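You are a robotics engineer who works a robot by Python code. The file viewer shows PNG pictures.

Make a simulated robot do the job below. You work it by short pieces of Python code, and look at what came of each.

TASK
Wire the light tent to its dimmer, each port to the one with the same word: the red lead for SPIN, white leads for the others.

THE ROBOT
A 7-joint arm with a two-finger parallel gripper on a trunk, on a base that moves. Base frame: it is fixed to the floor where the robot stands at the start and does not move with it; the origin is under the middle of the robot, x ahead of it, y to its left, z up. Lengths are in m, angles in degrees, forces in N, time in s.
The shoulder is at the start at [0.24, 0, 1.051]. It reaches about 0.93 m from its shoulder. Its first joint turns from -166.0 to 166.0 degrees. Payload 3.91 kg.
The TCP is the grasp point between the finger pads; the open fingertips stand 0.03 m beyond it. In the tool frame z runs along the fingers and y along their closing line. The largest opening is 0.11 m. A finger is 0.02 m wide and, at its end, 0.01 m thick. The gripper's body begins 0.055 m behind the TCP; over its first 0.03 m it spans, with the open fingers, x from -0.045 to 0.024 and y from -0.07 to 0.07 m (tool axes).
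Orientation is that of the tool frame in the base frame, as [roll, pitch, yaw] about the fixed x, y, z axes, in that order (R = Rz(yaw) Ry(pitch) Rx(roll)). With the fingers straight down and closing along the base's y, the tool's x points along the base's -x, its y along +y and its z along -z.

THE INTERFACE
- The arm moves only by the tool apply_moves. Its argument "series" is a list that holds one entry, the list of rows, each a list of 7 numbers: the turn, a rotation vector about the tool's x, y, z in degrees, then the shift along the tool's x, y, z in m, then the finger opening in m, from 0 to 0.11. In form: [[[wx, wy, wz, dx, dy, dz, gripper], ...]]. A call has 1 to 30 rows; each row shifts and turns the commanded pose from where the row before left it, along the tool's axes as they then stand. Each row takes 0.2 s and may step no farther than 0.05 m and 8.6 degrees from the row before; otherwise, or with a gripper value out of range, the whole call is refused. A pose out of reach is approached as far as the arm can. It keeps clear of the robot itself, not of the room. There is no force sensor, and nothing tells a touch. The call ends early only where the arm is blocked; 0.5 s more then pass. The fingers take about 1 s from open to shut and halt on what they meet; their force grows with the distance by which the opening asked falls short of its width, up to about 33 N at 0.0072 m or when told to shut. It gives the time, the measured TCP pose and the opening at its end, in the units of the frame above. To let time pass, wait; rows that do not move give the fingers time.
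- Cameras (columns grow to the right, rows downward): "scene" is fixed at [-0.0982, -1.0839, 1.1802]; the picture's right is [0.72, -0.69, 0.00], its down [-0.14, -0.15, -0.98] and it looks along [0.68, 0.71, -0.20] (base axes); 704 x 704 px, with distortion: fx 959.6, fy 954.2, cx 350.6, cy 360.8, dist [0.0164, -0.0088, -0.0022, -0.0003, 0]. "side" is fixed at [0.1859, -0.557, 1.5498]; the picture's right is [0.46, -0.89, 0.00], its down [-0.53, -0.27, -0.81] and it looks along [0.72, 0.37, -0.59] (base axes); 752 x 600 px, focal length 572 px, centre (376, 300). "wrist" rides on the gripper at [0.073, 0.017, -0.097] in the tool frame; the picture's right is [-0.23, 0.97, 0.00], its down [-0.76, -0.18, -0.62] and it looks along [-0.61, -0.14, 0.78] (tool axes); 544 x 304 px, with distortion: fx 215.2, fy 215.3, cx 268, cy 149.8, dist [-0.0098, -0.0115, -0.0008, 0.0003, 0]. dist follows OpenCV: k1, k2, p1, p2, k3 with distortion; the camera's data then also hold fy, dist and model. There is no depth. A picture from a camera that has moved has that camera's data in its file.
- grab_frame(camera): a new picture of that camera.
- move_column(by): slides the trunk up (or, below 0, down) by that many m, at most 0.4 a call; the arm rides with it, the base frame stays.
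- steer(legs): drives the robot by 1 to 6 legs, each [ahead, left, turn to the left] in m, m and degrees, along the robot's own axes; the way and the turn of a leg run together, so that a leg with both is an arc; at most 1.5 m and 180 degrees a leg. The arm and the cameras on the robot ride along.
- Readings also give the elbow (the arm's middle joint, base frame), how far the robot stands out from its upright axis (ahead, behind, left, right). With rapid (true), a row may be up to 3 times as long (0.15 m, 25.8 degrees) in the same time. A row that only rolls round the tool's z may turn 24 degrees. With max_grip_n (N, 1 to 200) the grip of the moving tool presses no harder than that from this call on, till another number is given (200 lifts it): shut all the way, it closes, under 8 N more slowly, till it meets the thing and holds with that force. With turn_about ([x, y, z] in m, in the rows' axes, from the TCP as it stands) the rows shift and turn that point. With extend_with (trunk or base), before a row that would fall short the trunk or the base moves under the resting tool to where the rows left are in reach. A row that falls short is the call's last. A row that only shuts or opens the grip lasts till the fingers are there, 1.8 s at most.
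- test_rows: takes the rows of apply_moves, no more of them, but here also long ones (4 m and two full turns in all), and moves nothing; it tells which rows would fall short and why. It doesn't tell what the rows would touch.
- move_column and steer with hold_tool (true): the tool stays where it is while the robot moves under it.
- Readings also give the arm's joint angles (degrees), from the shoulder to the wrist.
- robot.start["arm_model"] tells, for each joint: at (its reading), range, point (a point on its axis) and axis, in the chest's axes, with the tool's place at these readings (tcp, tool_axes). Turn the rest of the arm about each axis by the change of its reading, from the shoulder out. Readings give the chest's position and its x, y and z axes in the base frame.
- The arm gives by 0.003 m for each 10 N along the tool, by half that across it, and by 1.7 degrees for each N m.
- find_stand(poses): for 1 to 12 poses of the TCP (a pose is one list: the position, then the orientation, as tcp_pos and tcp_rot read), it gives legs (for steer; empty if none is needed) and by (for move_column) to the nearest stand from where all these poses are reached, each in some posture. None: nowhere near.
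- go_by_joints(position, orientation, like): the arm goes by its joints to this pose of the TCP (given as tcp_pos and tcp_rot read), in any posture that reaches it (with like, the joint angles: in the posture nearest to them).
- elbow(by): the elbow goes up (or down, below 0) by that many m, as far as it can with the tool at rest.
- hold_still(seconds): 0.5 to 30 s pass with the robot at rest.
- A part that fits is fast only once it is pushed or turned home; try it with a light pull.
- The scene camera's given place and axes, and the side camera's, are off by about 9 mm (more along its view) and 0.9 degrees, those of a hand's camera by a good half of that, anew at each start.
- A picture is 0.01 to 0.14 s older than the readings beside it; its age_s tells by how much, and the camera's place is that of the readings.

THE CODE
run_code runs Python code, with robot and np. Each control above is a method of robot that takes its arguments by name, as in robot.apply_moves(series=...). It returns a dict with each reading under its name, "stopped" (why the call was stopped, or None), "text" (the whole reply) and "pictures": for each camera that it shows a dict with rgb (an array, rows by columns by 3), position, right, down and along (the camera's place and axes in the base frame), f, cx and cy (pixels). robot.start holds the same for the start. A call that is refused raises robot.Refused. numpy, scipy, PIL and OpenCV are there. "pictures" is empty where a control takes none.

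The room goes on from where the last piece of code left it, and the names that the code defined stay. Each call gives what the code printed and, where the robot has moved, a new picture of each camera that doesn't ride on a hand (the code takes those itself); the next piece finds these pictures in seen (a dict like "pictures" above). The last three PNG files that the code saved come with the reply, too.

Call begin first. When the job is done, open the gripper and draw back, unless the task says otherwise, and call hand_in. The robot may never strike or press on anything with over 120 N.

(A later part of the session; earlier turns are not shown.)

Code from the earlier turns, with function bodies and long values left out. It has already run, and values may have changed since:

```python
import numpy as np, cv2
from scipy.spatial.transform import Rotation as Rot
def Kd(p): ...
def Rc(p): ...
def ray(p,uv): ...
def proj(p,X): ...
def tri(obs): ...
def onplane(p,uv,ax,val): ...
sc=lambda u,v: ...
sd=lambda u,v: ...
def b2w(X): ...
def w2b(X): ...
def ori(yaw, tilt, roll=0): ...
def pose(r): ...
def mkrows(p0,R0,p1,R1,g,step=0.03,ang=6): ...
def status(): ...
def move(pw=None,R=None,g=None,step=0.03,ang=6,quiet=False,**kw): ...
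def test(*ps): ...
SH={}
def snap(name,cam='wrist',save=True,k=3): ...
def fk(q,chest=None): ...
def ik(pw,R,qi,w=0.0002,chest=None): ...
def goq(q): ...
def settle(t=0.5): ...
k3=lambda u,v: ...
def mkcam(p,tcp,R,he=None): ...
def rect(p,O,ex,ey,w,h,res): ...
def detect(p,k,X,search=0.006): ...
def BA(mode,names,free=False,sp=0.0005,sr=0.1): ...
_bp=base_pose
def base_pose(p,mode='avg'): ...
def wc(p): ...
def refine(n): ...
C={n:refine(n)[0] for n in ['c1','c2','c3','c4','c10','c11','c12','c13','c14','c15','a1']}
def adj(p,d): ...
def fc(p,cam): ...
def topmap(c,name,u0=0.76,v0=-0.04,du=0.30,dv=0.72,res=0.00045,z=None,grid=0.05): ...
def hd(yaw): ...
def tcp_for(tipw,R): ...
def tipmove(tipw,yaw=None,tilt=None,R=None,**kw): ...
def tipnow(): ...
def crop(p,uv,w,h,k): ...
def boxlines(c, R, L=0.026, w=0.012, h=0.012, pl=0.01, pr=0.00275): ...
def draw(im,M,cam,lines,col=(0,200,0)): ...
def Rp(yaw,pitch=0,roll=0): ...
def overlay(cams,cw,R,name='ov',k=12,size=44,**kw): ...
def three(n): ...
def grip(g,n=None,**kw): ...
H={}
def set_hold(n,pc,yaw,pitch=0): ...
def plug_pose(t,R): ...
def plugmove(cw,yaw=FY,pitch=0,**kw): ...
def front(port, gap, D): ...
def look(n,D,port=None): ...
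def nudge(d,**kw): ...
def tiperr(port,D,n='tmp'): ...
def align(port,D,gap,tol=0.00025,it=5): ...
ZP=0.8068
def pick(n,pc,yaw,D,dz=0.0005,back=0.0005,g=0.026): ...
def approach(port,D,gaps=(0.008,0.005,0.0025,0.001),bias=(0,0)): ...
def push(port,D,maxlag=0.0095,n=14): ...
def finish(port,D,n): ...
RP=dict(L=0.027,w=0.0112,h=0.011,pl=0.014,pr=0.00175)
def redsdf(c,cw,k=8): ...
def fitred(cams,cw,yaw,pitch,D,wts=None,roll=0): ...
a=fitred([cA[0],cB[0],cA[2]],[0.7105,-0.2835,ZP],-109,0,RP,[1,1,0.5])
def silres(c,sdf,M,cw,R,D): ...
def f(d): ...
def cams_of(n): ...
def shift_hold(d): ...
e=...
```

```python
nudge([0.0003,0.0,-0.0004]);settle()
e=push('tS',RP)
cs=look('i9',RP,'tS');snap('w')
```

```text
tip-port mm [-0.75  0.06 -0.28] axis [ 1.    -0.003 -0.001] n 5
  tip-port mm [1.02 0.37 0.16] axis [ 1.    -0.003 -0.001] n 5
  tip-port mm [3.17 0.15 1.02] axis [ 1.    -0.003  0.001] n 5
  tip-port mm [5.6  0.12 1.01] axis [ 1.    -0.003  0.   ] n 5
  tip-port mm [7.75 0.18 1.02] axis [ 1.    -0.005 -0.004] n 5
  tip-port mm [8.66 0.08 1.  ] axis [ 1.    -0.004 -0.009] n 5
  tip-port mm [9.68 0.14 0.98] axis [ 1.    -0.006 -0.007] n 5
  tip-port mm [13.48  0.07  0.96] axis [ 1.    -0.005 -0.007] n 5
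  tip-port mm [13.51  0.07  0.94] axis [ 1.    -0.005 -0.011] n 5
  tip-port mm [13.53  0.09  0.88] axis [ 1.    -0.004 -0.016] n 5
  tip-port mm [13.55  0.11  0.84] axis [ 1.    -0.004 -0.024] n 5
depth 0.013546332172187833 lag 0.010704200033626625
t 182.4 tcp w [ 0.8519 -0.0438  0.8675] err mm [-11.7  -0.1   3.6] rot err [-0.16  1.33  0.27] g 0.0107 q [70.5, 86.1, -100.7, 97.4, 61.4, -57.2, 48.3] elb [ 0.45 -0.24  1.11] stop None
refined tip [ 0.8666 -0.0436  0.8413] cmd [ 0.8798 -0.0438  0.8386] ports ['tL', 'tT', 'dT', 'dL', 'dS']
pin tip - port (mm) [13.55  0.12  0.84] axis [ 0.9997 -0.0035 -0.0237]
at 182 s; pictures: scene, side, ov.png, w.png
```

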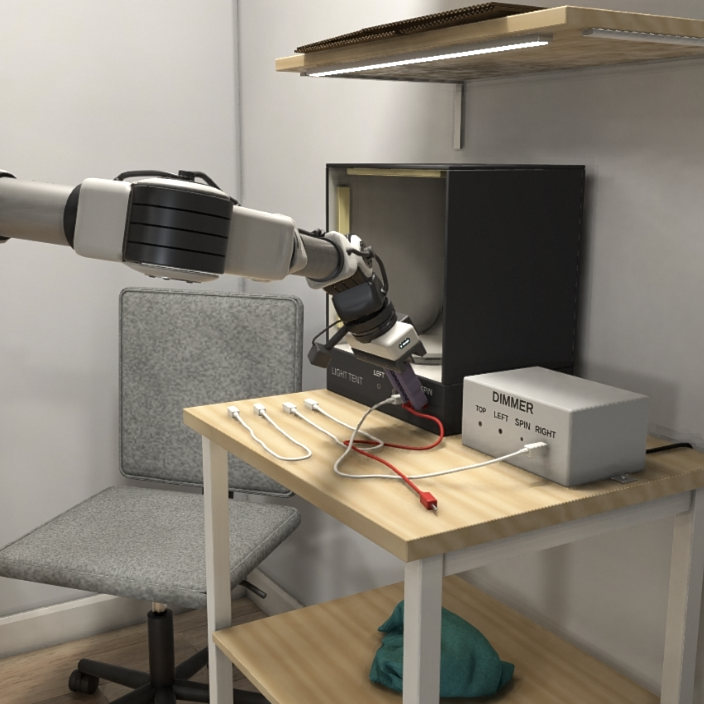

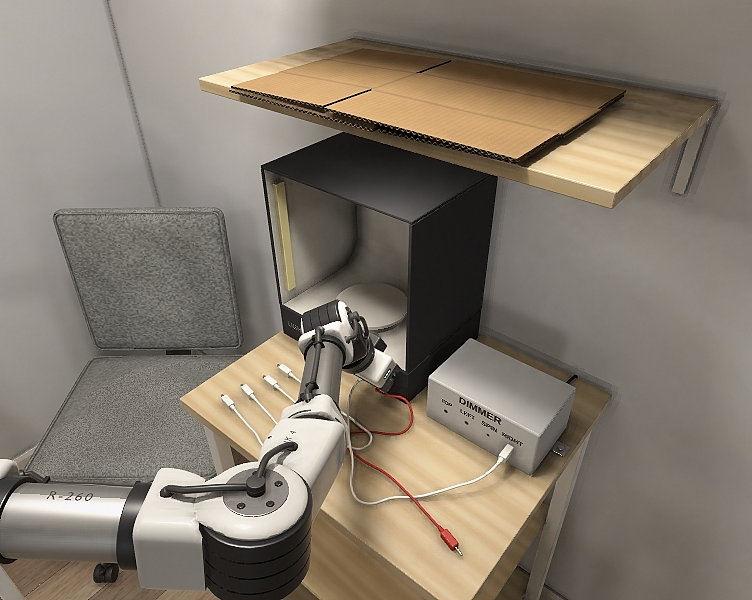

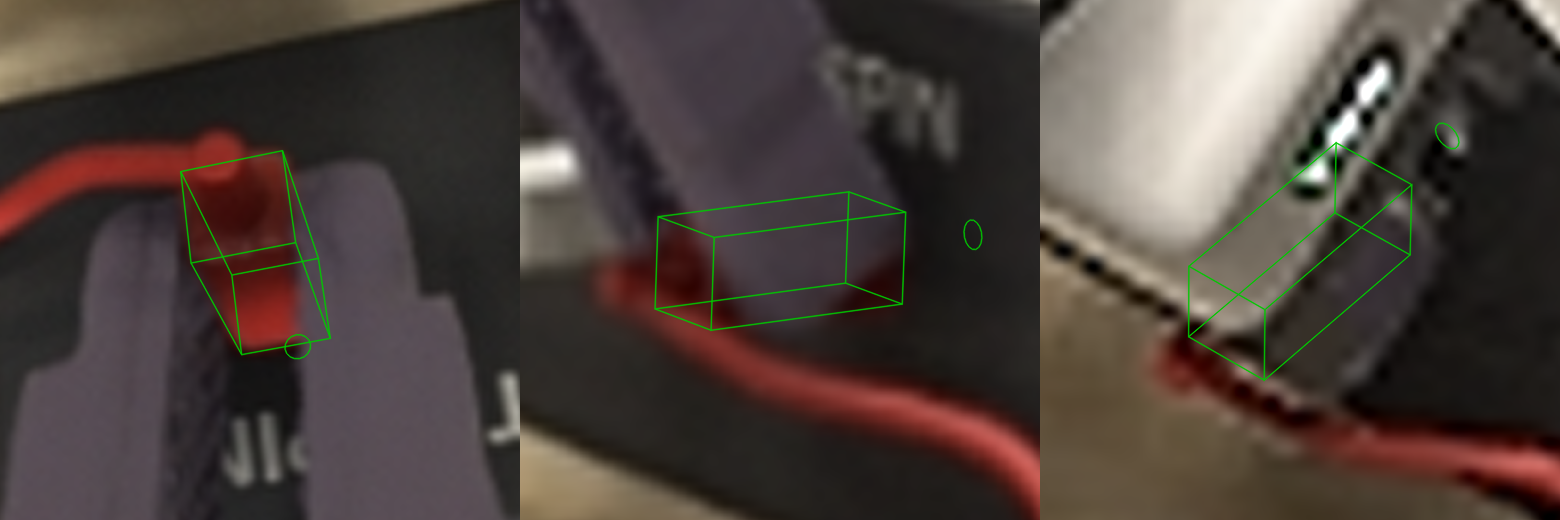

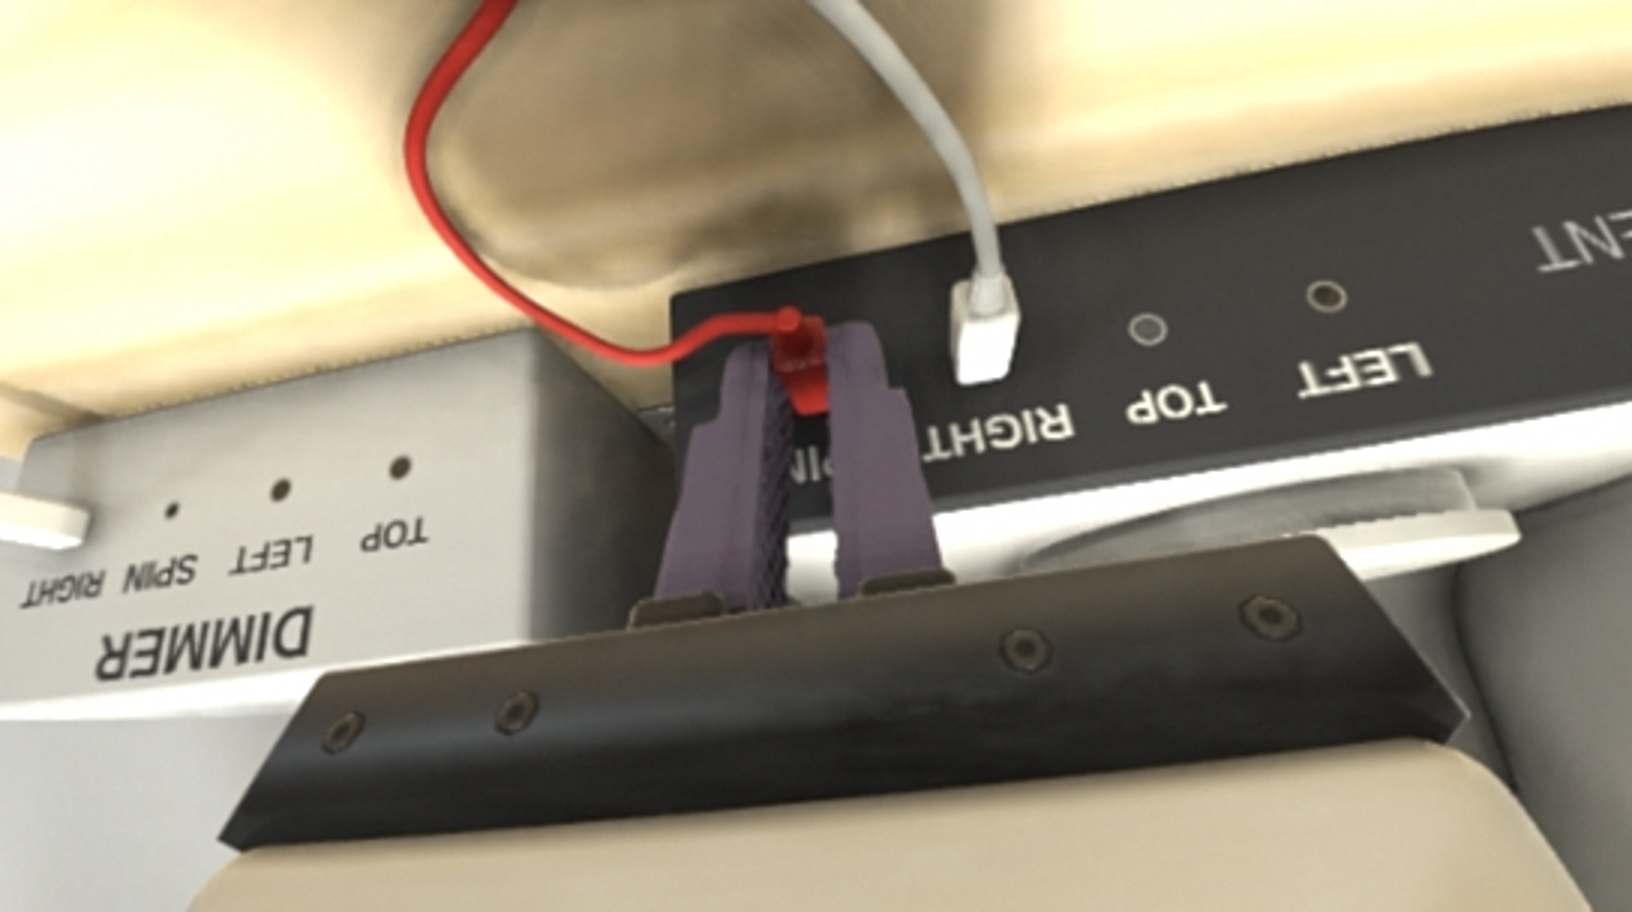

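```python
nudge([0,0,0.001])
finish('tS',RP,'r3')
import shutil;shutil.copy('ov.png','ov_seated.png')
tipmove([0.79,-0.14,0.90],-30,25,quiet=True)
tipmove([0.725,-0.22,0.87],-100,20,quiet=True);settle()
cA=three('h6')
tipmove([0.715,-0.262,0.84],-108,30,g=0.028);settle()
cB=three('h7')
a=fitred([cA[0],cB[0],cB[1],cA[2]],a[0],a[1][0],0,RP,[1,1,0.7,0.4])
overlay([cA[0],cB[0],cA[1],cA[2],cB[1],cB[2]],a[0],Rp(*a[1]),name='ova',**RP)
```

```text
pull:
  tip-port mm [13.46  0.06  1.02] axis [ 1.    -0.004  0.003] n 5
t 184.4 tcp w [ 0.8504 -0.0428  0.8665] err mm [-0.5  0.7  1.6] rot err [-0.17 -0.27  0.27] g 0.0107 q [71.4, 85.6, -100.7, 98.9, 58.9, -56.7, 49.8] elb [ 0.44 -0.25  1.1 ] stop None
reseat:
  tip-port mm [13.56  0.13  0.83] axis [ 1.    -0.007 -0.022] n 5
  tip-port mm [13.56  0.13  0.94] axis [ 1.    -0.004 -0.007] n 5
t 188.9 tcp w [ 0.8508 -0.0432  0.8677] err mm [-4.1  0.4  2.8] rot err [-0.08  0.03  0.13] g 0.0226 q [71.2, 85.3, -100.3, 98.4, 59.3, -57.0, 49.3] elb [ 0.45 -0.24  1.1 ] stop None
refined tip [ 0.8502 -0.0436  0.8762] cmd [ 0.8531 -0.0437  0.8746] ports ['tL', 'tT', 'dT', 'dL', 'dS']
refined tip [ 0.7234 -0.2198  0.8723] cmd [ 0.725 -0.22   0.87 ] ports ['dS']
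t 196.6 tcp w [ 0.7169 -0.2485  0.869 ] err mm [-2.8 -0.8  3. ] rot err [-0.1   0.03  0.5 ] g 0.0279 q [78.2, 85.0, -98.1, 90.3, 62.6, -102.3, 131.3] elb [ 0.41 -0.27  1.1 ] stop None
refined tip [ 0.7134 -0.2612  0.8422] cmd [ 0.715 -0.262  0.84 ] ports []
fit [ 0.7107 -0.2832  0.8073] [-107.9   -1.1   -1.2] med 0.15 0.03
at 197 s; pictures: scene, side, ov.png, ov_seated.png, ova.png
```

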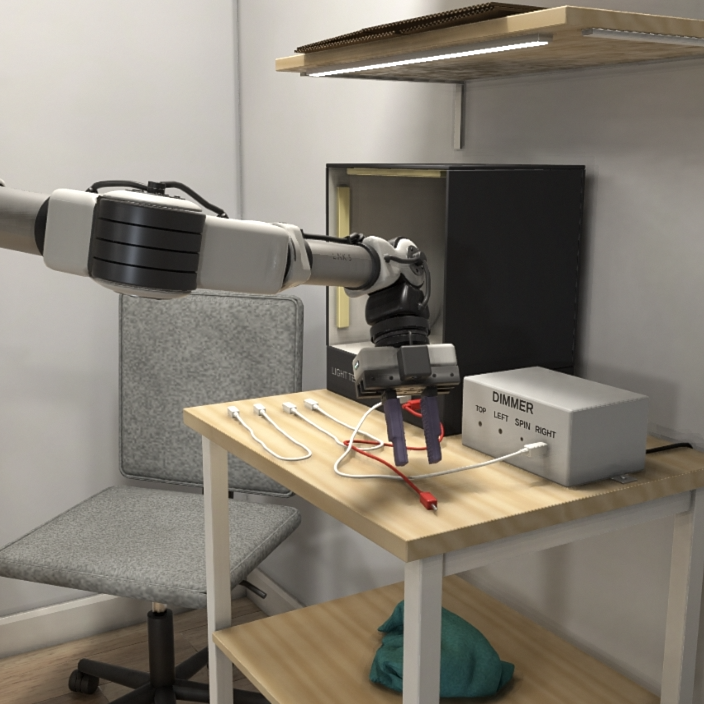

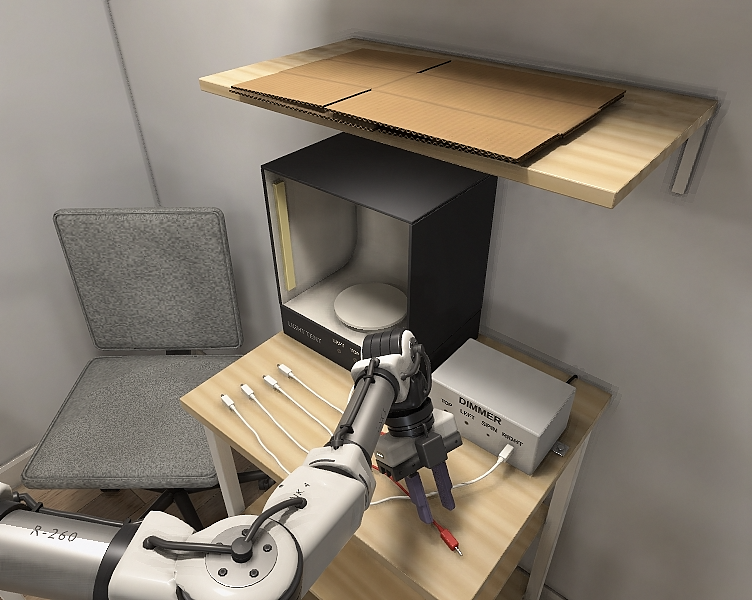

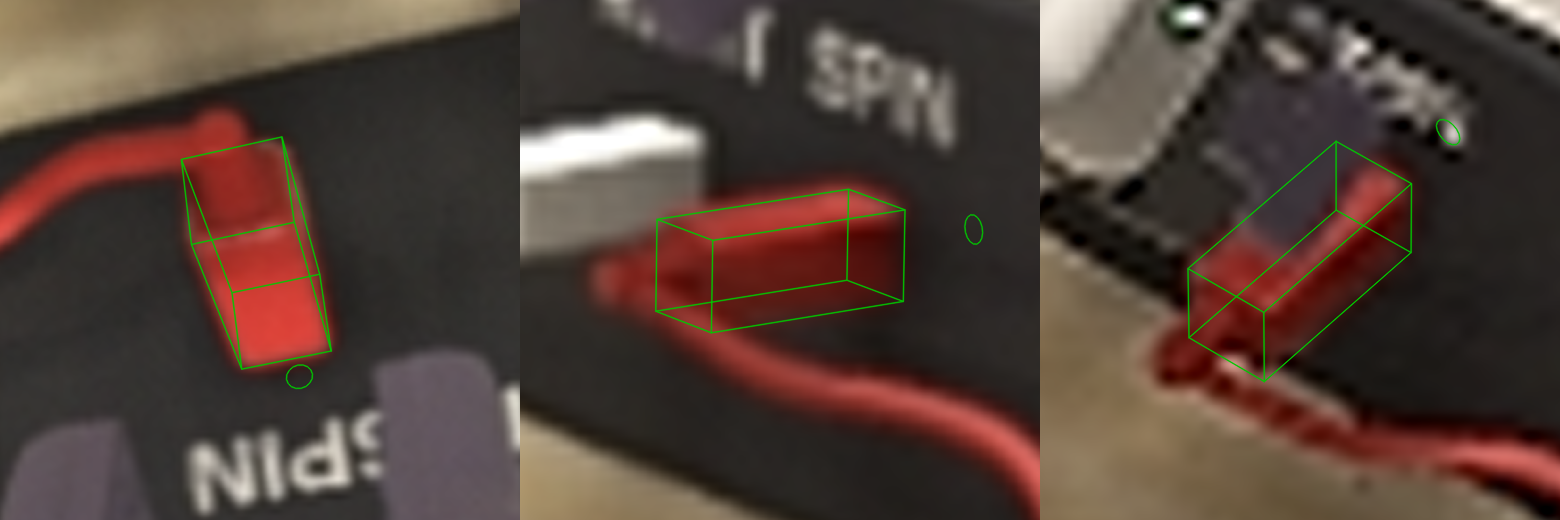

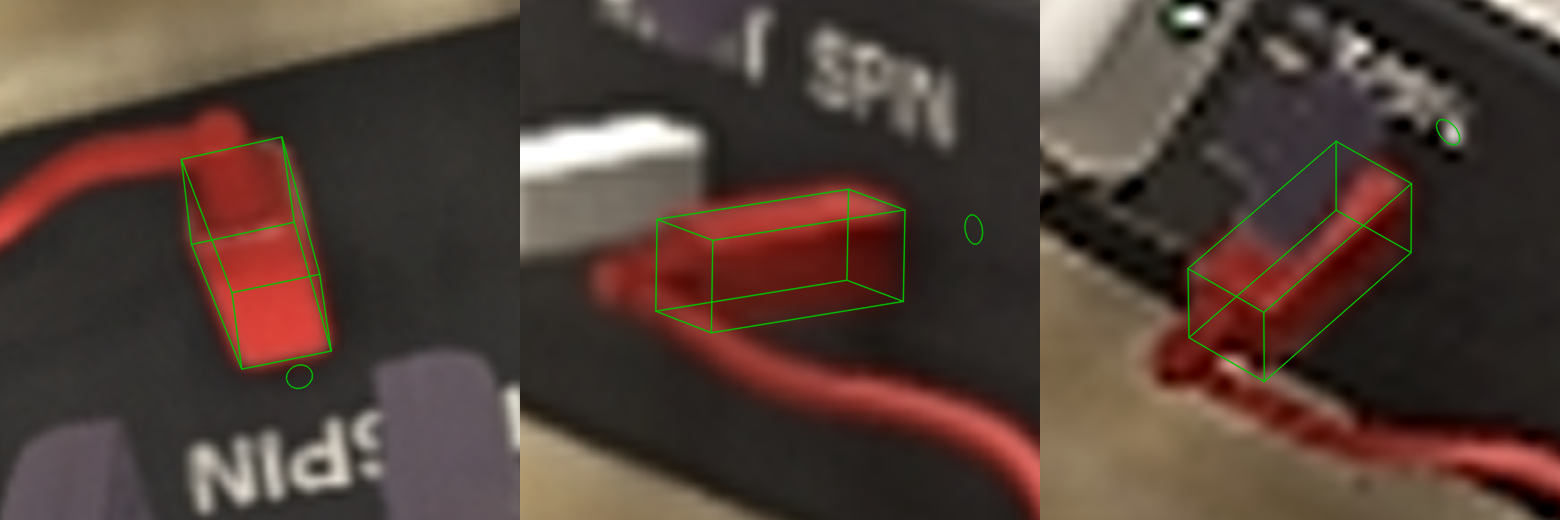

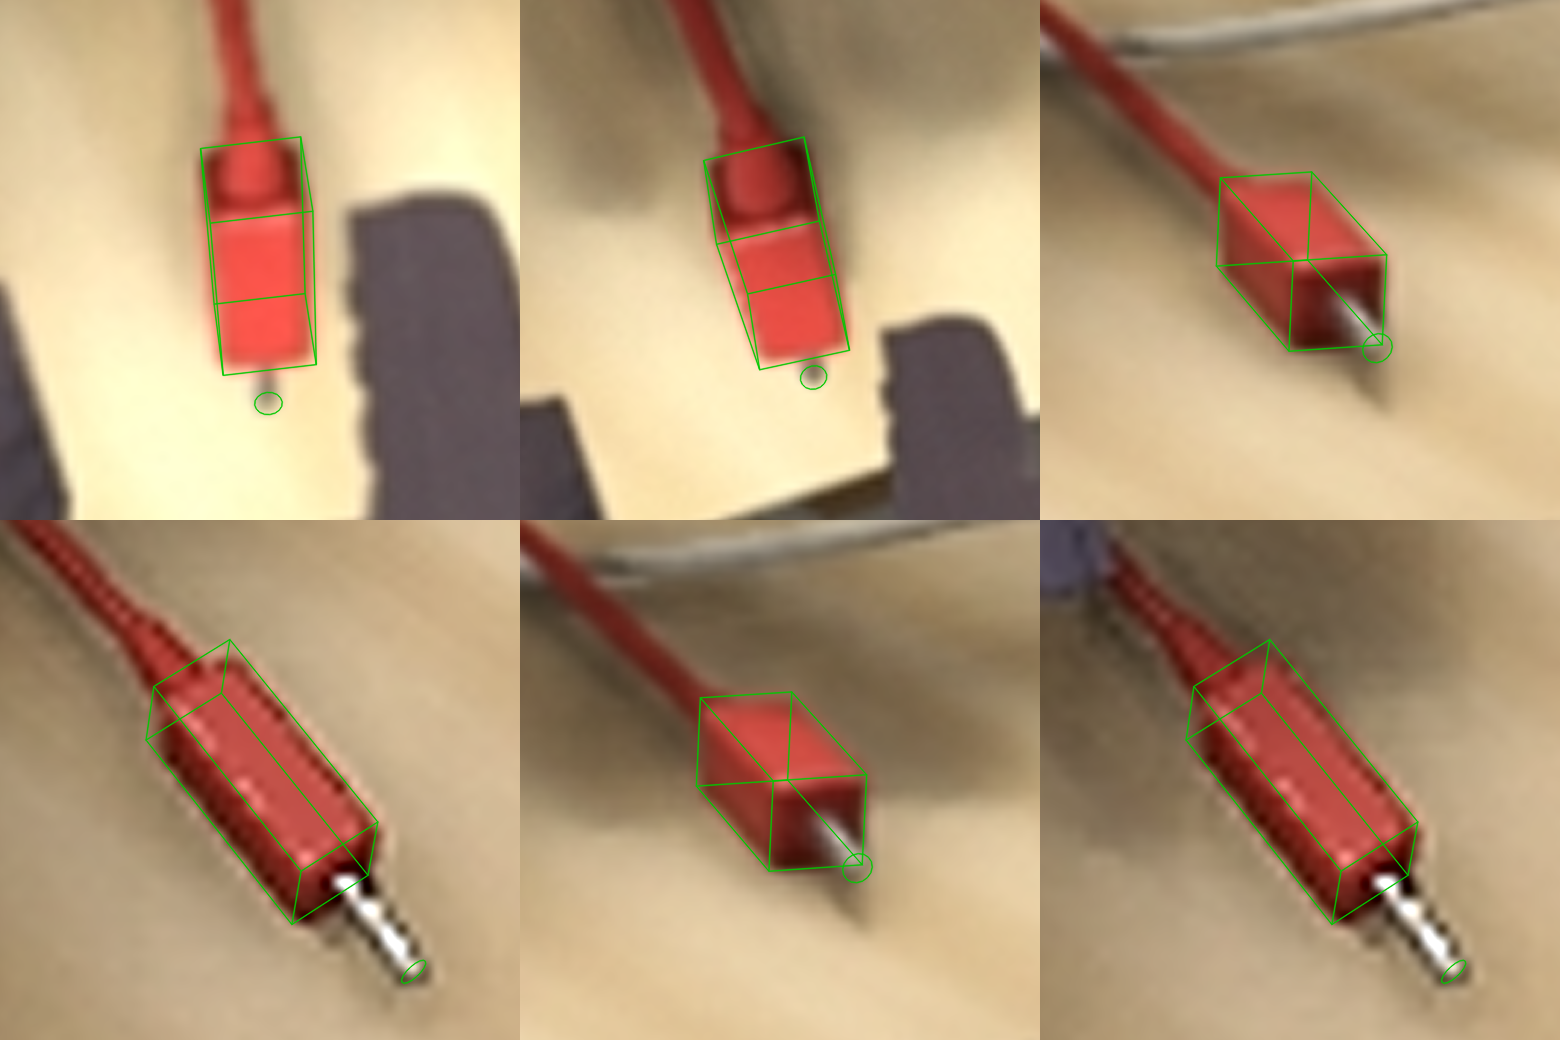

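```python
def base_pose(p,mode='avg'):
    if mode!='avg': return _bp(p,mode)
    t1,R1=_bp(p,'cam');t2,R2=_bp(p,'tcp');t3,R3=_bp(p,'cmd');m=(t1+t2)/2
    return m+0.26*np.clip(t3-m,-0.001,0.001),Rot.from_matrix([R1,R2]).mean().as_matrix()
def pick(n,pc,yaw,D,dz=0.0005,back=0.0005,g=0.026):
    tgt=np.array(pc)-back*hd(yaw)+[0,0,dz];es=[]
    for h in (0.014,0.005):
        tipmove(tgt+[0,0,h]-(np.mean(es,0) if es else 0),yaw,g=g,quiet=True,step=0.006);settle()
        snap('tmp',save=False);c,t,R,ob=refine('tmp');e=b2w(t+R@[0,0,0.03])-tipnow();print('offset',e*1000,list(ob));es.append(e)
    tipmove(tgt-np.clip(0.3*es[0]+0.7*es[1],-0.004,0.004),yaw,step=0.003,quiet=True);settle()
    grip(0.0)
    cs=three(n);set_hold(n,pc,yaw);c,R=plug_pose(SH[n]['t'],SH[n]['Rr']);overlay(cs,c,R,name='ov_grip',**D)
pc=np.array([0.7107,-0.2832,ZP+0.0002]);yaw=-108
pick('g5',pc,yaw,RP)
plugmove([0.713,-0.278,0.83],-105,0,step=0.01,quiet=True)
plugmove([0.76,-0.265,0.86],-70,0,step=0.012,quiet=True)
plugmove([0.815,-0.235,0.85],-35,0,step=0.012);settle()
cs=look('m2',RP)
```

```text
offset [-0.9226  1.1255  1.1069] []
offset [-1.0898  0.4085  1.9565] []
t 202.8 tcp w [ 0.7149 -0.2684  0.8348] err mm [-1.6  0.7  3. ] rot err [-0.1   0.03  0.5 ] g 0.0106 q [78.9, 83.1, -100.9, 87.4, 60.4, -98.2, 129.6] elb [ 0.41 -0.27  1.08] stop None
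refined tip [ 0.7106 -0.2822  0.8084] cmd [ 0.7119 -0.2833  0.8058] ports []
plug centre in tool [-0.0001  0.0004  0.0317]
t 207.1 tcp w [ 0.801  -0.2251  0.8785] err mm [-0.9  0.7  1.2] rot err [-0.24 -0.34  0.3 ] g 0.0106 q [83.6, 88.3, -100.6, 96.2, 58.6, -66.0, 68.2] elb [ 0.38 -0.28  1.12] stop None
refined tip [ 0.8137 -0.2339  0.8533] cmd [ 0.8142 -0.2345  0.8514] ports ['dT', 'dL', 'dS']
at 208 s; pictures: scene, side, ov_grip.png, ov.png
```

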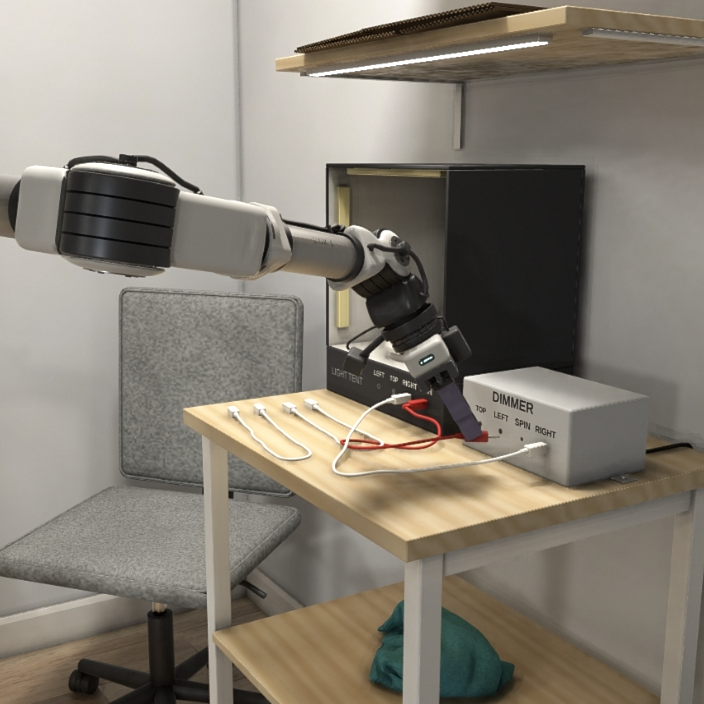

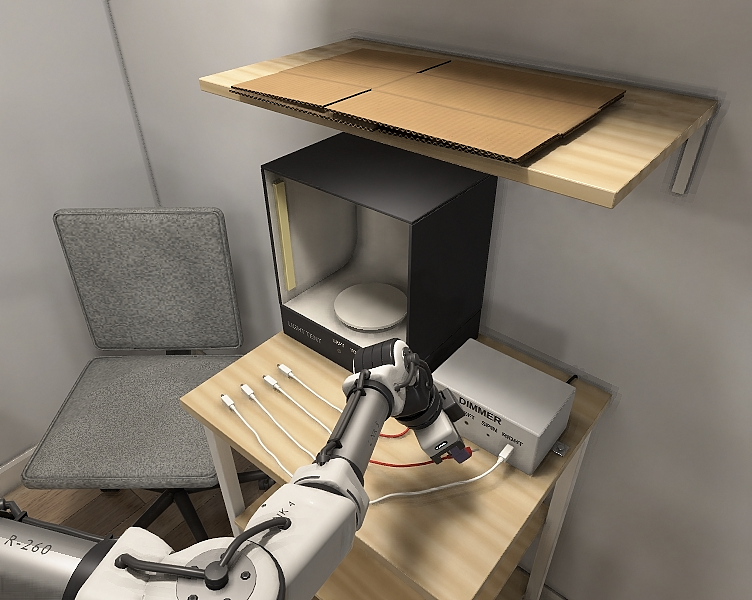

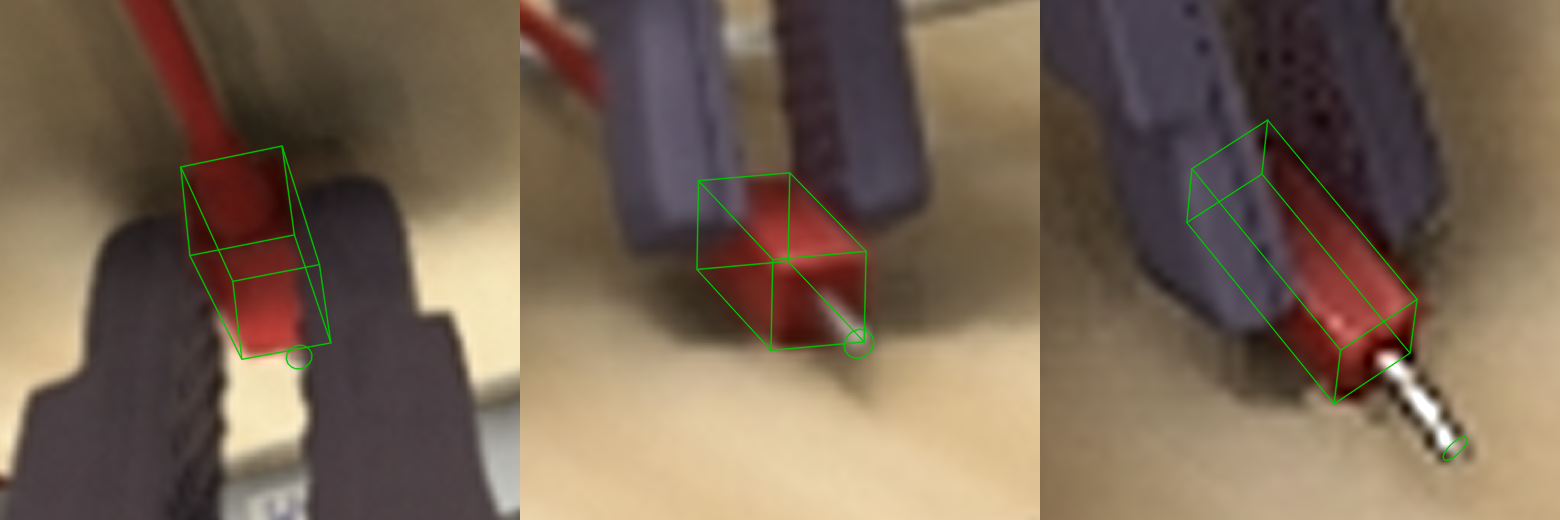

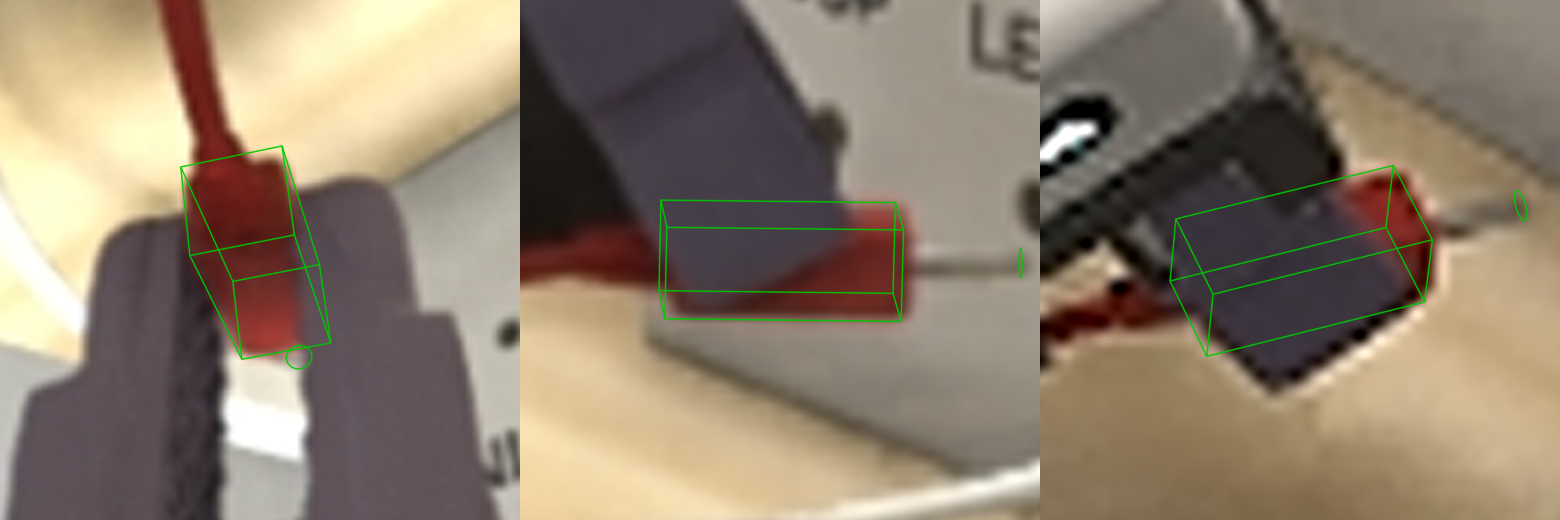

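```python
shift_hold([0.0006,0,0])
def insert(port,D,n):
    plugmove(front(port,0.014,D),step=0.01);settle()
    e=approach(port,D,gaps=(0.010,0.006,0.003,0.0012))
    for i in range(3):
        if np.abs(e[1:]).max()<0.0008: break
        nudge(np.r_[0.0002,-0.55*e[1:]]);settle();e=tiperr(port,D)
    if np.abs(e[1:]).max()<0.001: e=push(port,D)
    cs=look(n,D,port);snap('w');return e
e=insert('dS',RP,'i10')
```

```text
t 209.1 tcp w [ 0.8202 -0.2418  0.8698] err mm [-1.3  0.9  2. ] rot err [-0.09 -0.21  0.13] g 0.0106 q [86.5, 86.0, -99.1, 87.5, 77.5, -51.5, 17.3] elb [ 0.36 -0.29  1.11] stop None
  tip-port mm [-15.49   1.3    1.55] axis [ 1.    -0.008  0.004] n 2
  tip-port mm [-10.46   0.73   0.97] axis [ 1.    -0.009  0.003] n 2
  tip-port mm [-5.75 -0.22 -0.26] axis [ 1.    -0.008  0.004] n 2
  tip-port mm [-2.85  0.17  0.5 ] axis [ 1.    -0.008  0.004] n 2
  tip-port mm [-1.26  0.11 -0.47] axis [ 1.    -0.008  0.004] n 2
  tip-port mm [-1.25  0.11 -0.48] axis [ 1.    -0.008  0.004] n 2
  tip-port mm [ 0.71  0.04 -0.62] axis [ 1.    -0.008  0.003] n 2
  tip-port mm [3.02 0.46 0.25] axis [ 1.    -0.01   0.003] n 2
  tip-port mm [4.58 0.38 0.32] axis [ 1.    -0.001  0.001] n 2
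  tip-port mm [7.33 0.28 0.41] axis [ 1.    -0.002 -0.002] n 2
  tip-port mm [8.67 0.23 0.43] axis [ 1.    -0.001 -0.008] n 2
  tip-port mm [9.54 0.3  0.32] axis [ 1.    -0.001 -0.01 ] n 2
  tip-port mm [13.13  0.24  0.28] axis [ 1.     0.001 -0.003] n 2
  tip-port mm [13.48  0.16  0.35] axis [ 1.     0.    -0.008] n 2
  tip-port mm [13.46  0.12  0.34] axis [ 1.     0.001 -0.015] n 2
  tip-port mm [13.64  0.17  0.16] axis [ 1.    -0.002 -0.021] n 2
depth 0.01364322291187413 lag 0.010101932277143197
t 227.6 tcp w [ 0.8495 -0.2433  0.8686] err mm [-11.3   0.9   2.7] rot err [0.09 1.19 0.33] g 0.0106 q [80.7, 84.4, -97.7, 78.6, 79.9, -53.3, 12.8] elb [ 0.4  -0.27  1.11] stop None
refined tip [ 0.8642 -0.243   0.8427] cmd [ 0.8758 -0.2443  0.84  ] ports ['dT', 'dL']
pin tip - port (mm) [13.64  0.17  0.16] axis [ 0.9998 -0.0017 -0.0209]
at 228 s; pictures: scene, side, ov.png, w.png
```

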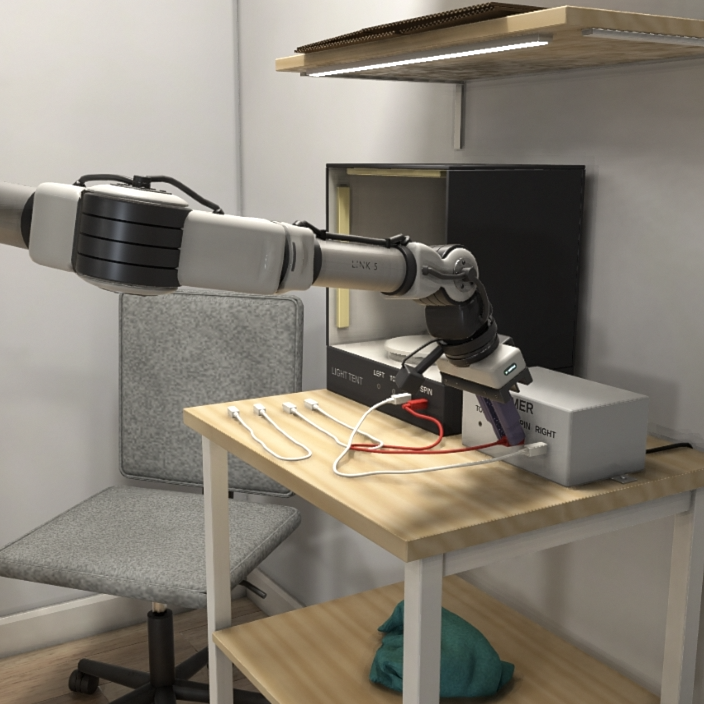

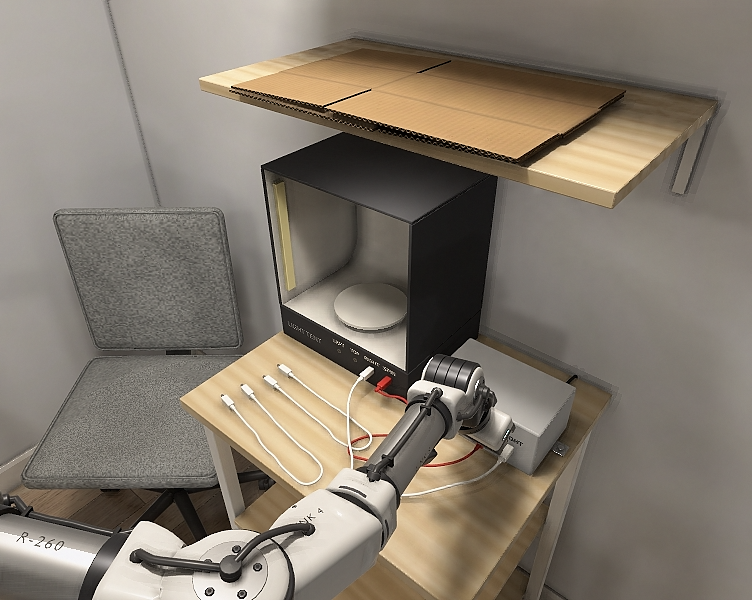

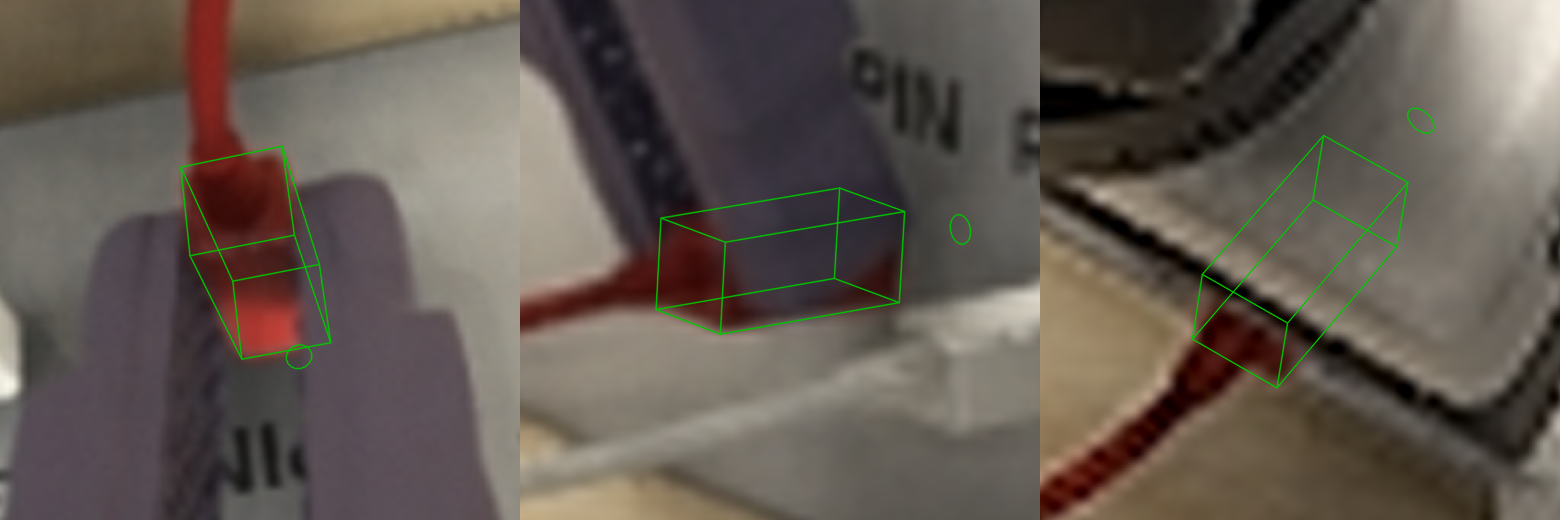

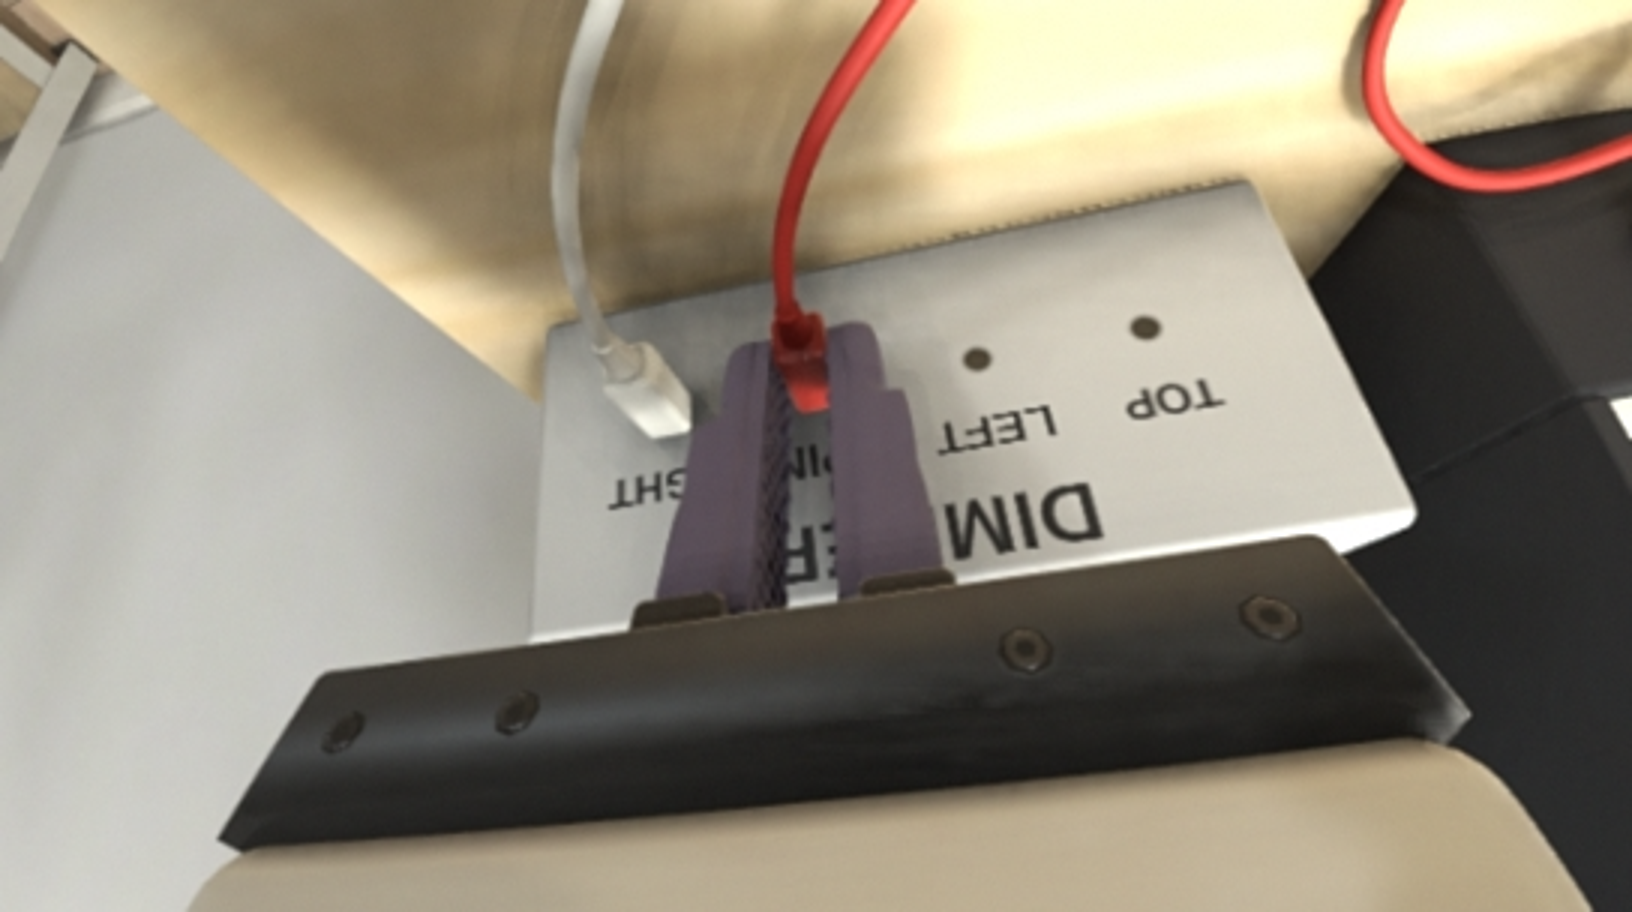

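```python
finish('dS',RP,'r4')
tipmove([0.76,-0.18,0.92],0,20,quiet=True)
tipmove([0.73,-0.08,0.93],0,5);settle();snap('s1')
C['s1']=refine('s1')[0];topmap(C['s1'],'map');
```

```text
pull:
  tip-port mm [13.65  0.2   0.34] axis [1.    0.    0.005] n 2
t 229.4 tcp w [ 0.8496 -0.2428  0.868 ] err mm [0.9 1.4 2.1] rot err [-0.17 -0.31  0.48] g 0.0106 q [81.8, 84.6, -98.5, 80.4, 78.8, -51.0, 14.0] elb [ 0.39 -0.27  1.11] stop None
reseat:
  tip-port mm [13.37  0.06  0.31] axis [ 1.    -0.002 -0.019] n 2
  tip-port mm [13.6   0.13  0.37] axis [ 1.     0.    -0.003] n 2
t 233.9 tcp w [ 0.8503 -0.2433  0.8697] err mm [-2.4  0.8  3.8] rot err [-0.09  0.19  0.53] g 0.023 q [81.3, 84.4, -98.1, 79.7, 79.0, -51.8, 13.6] elb [ 0.39 -0.27  1.1 ] stop None
refined tip [ 0.848  -0.2426  0.8766] cmd [ 0.8497 -0.2443  0.875 ] ports ['dT', 'dL']
t 238.3 tcp w [ 0.723  -0.0793  0.9628] err mm [-4.4  0.7  2.9] rot err [-0.2   0.2   0.38] g 0.023 q [80.0, 100.0, -92.4, 106.1, 95.9, -81.3, 37.2] elb [ 0.4  -0.27  1.19] stop None
at 239 s; pictures: scene, side, ov.png, s1.png, map.png
```

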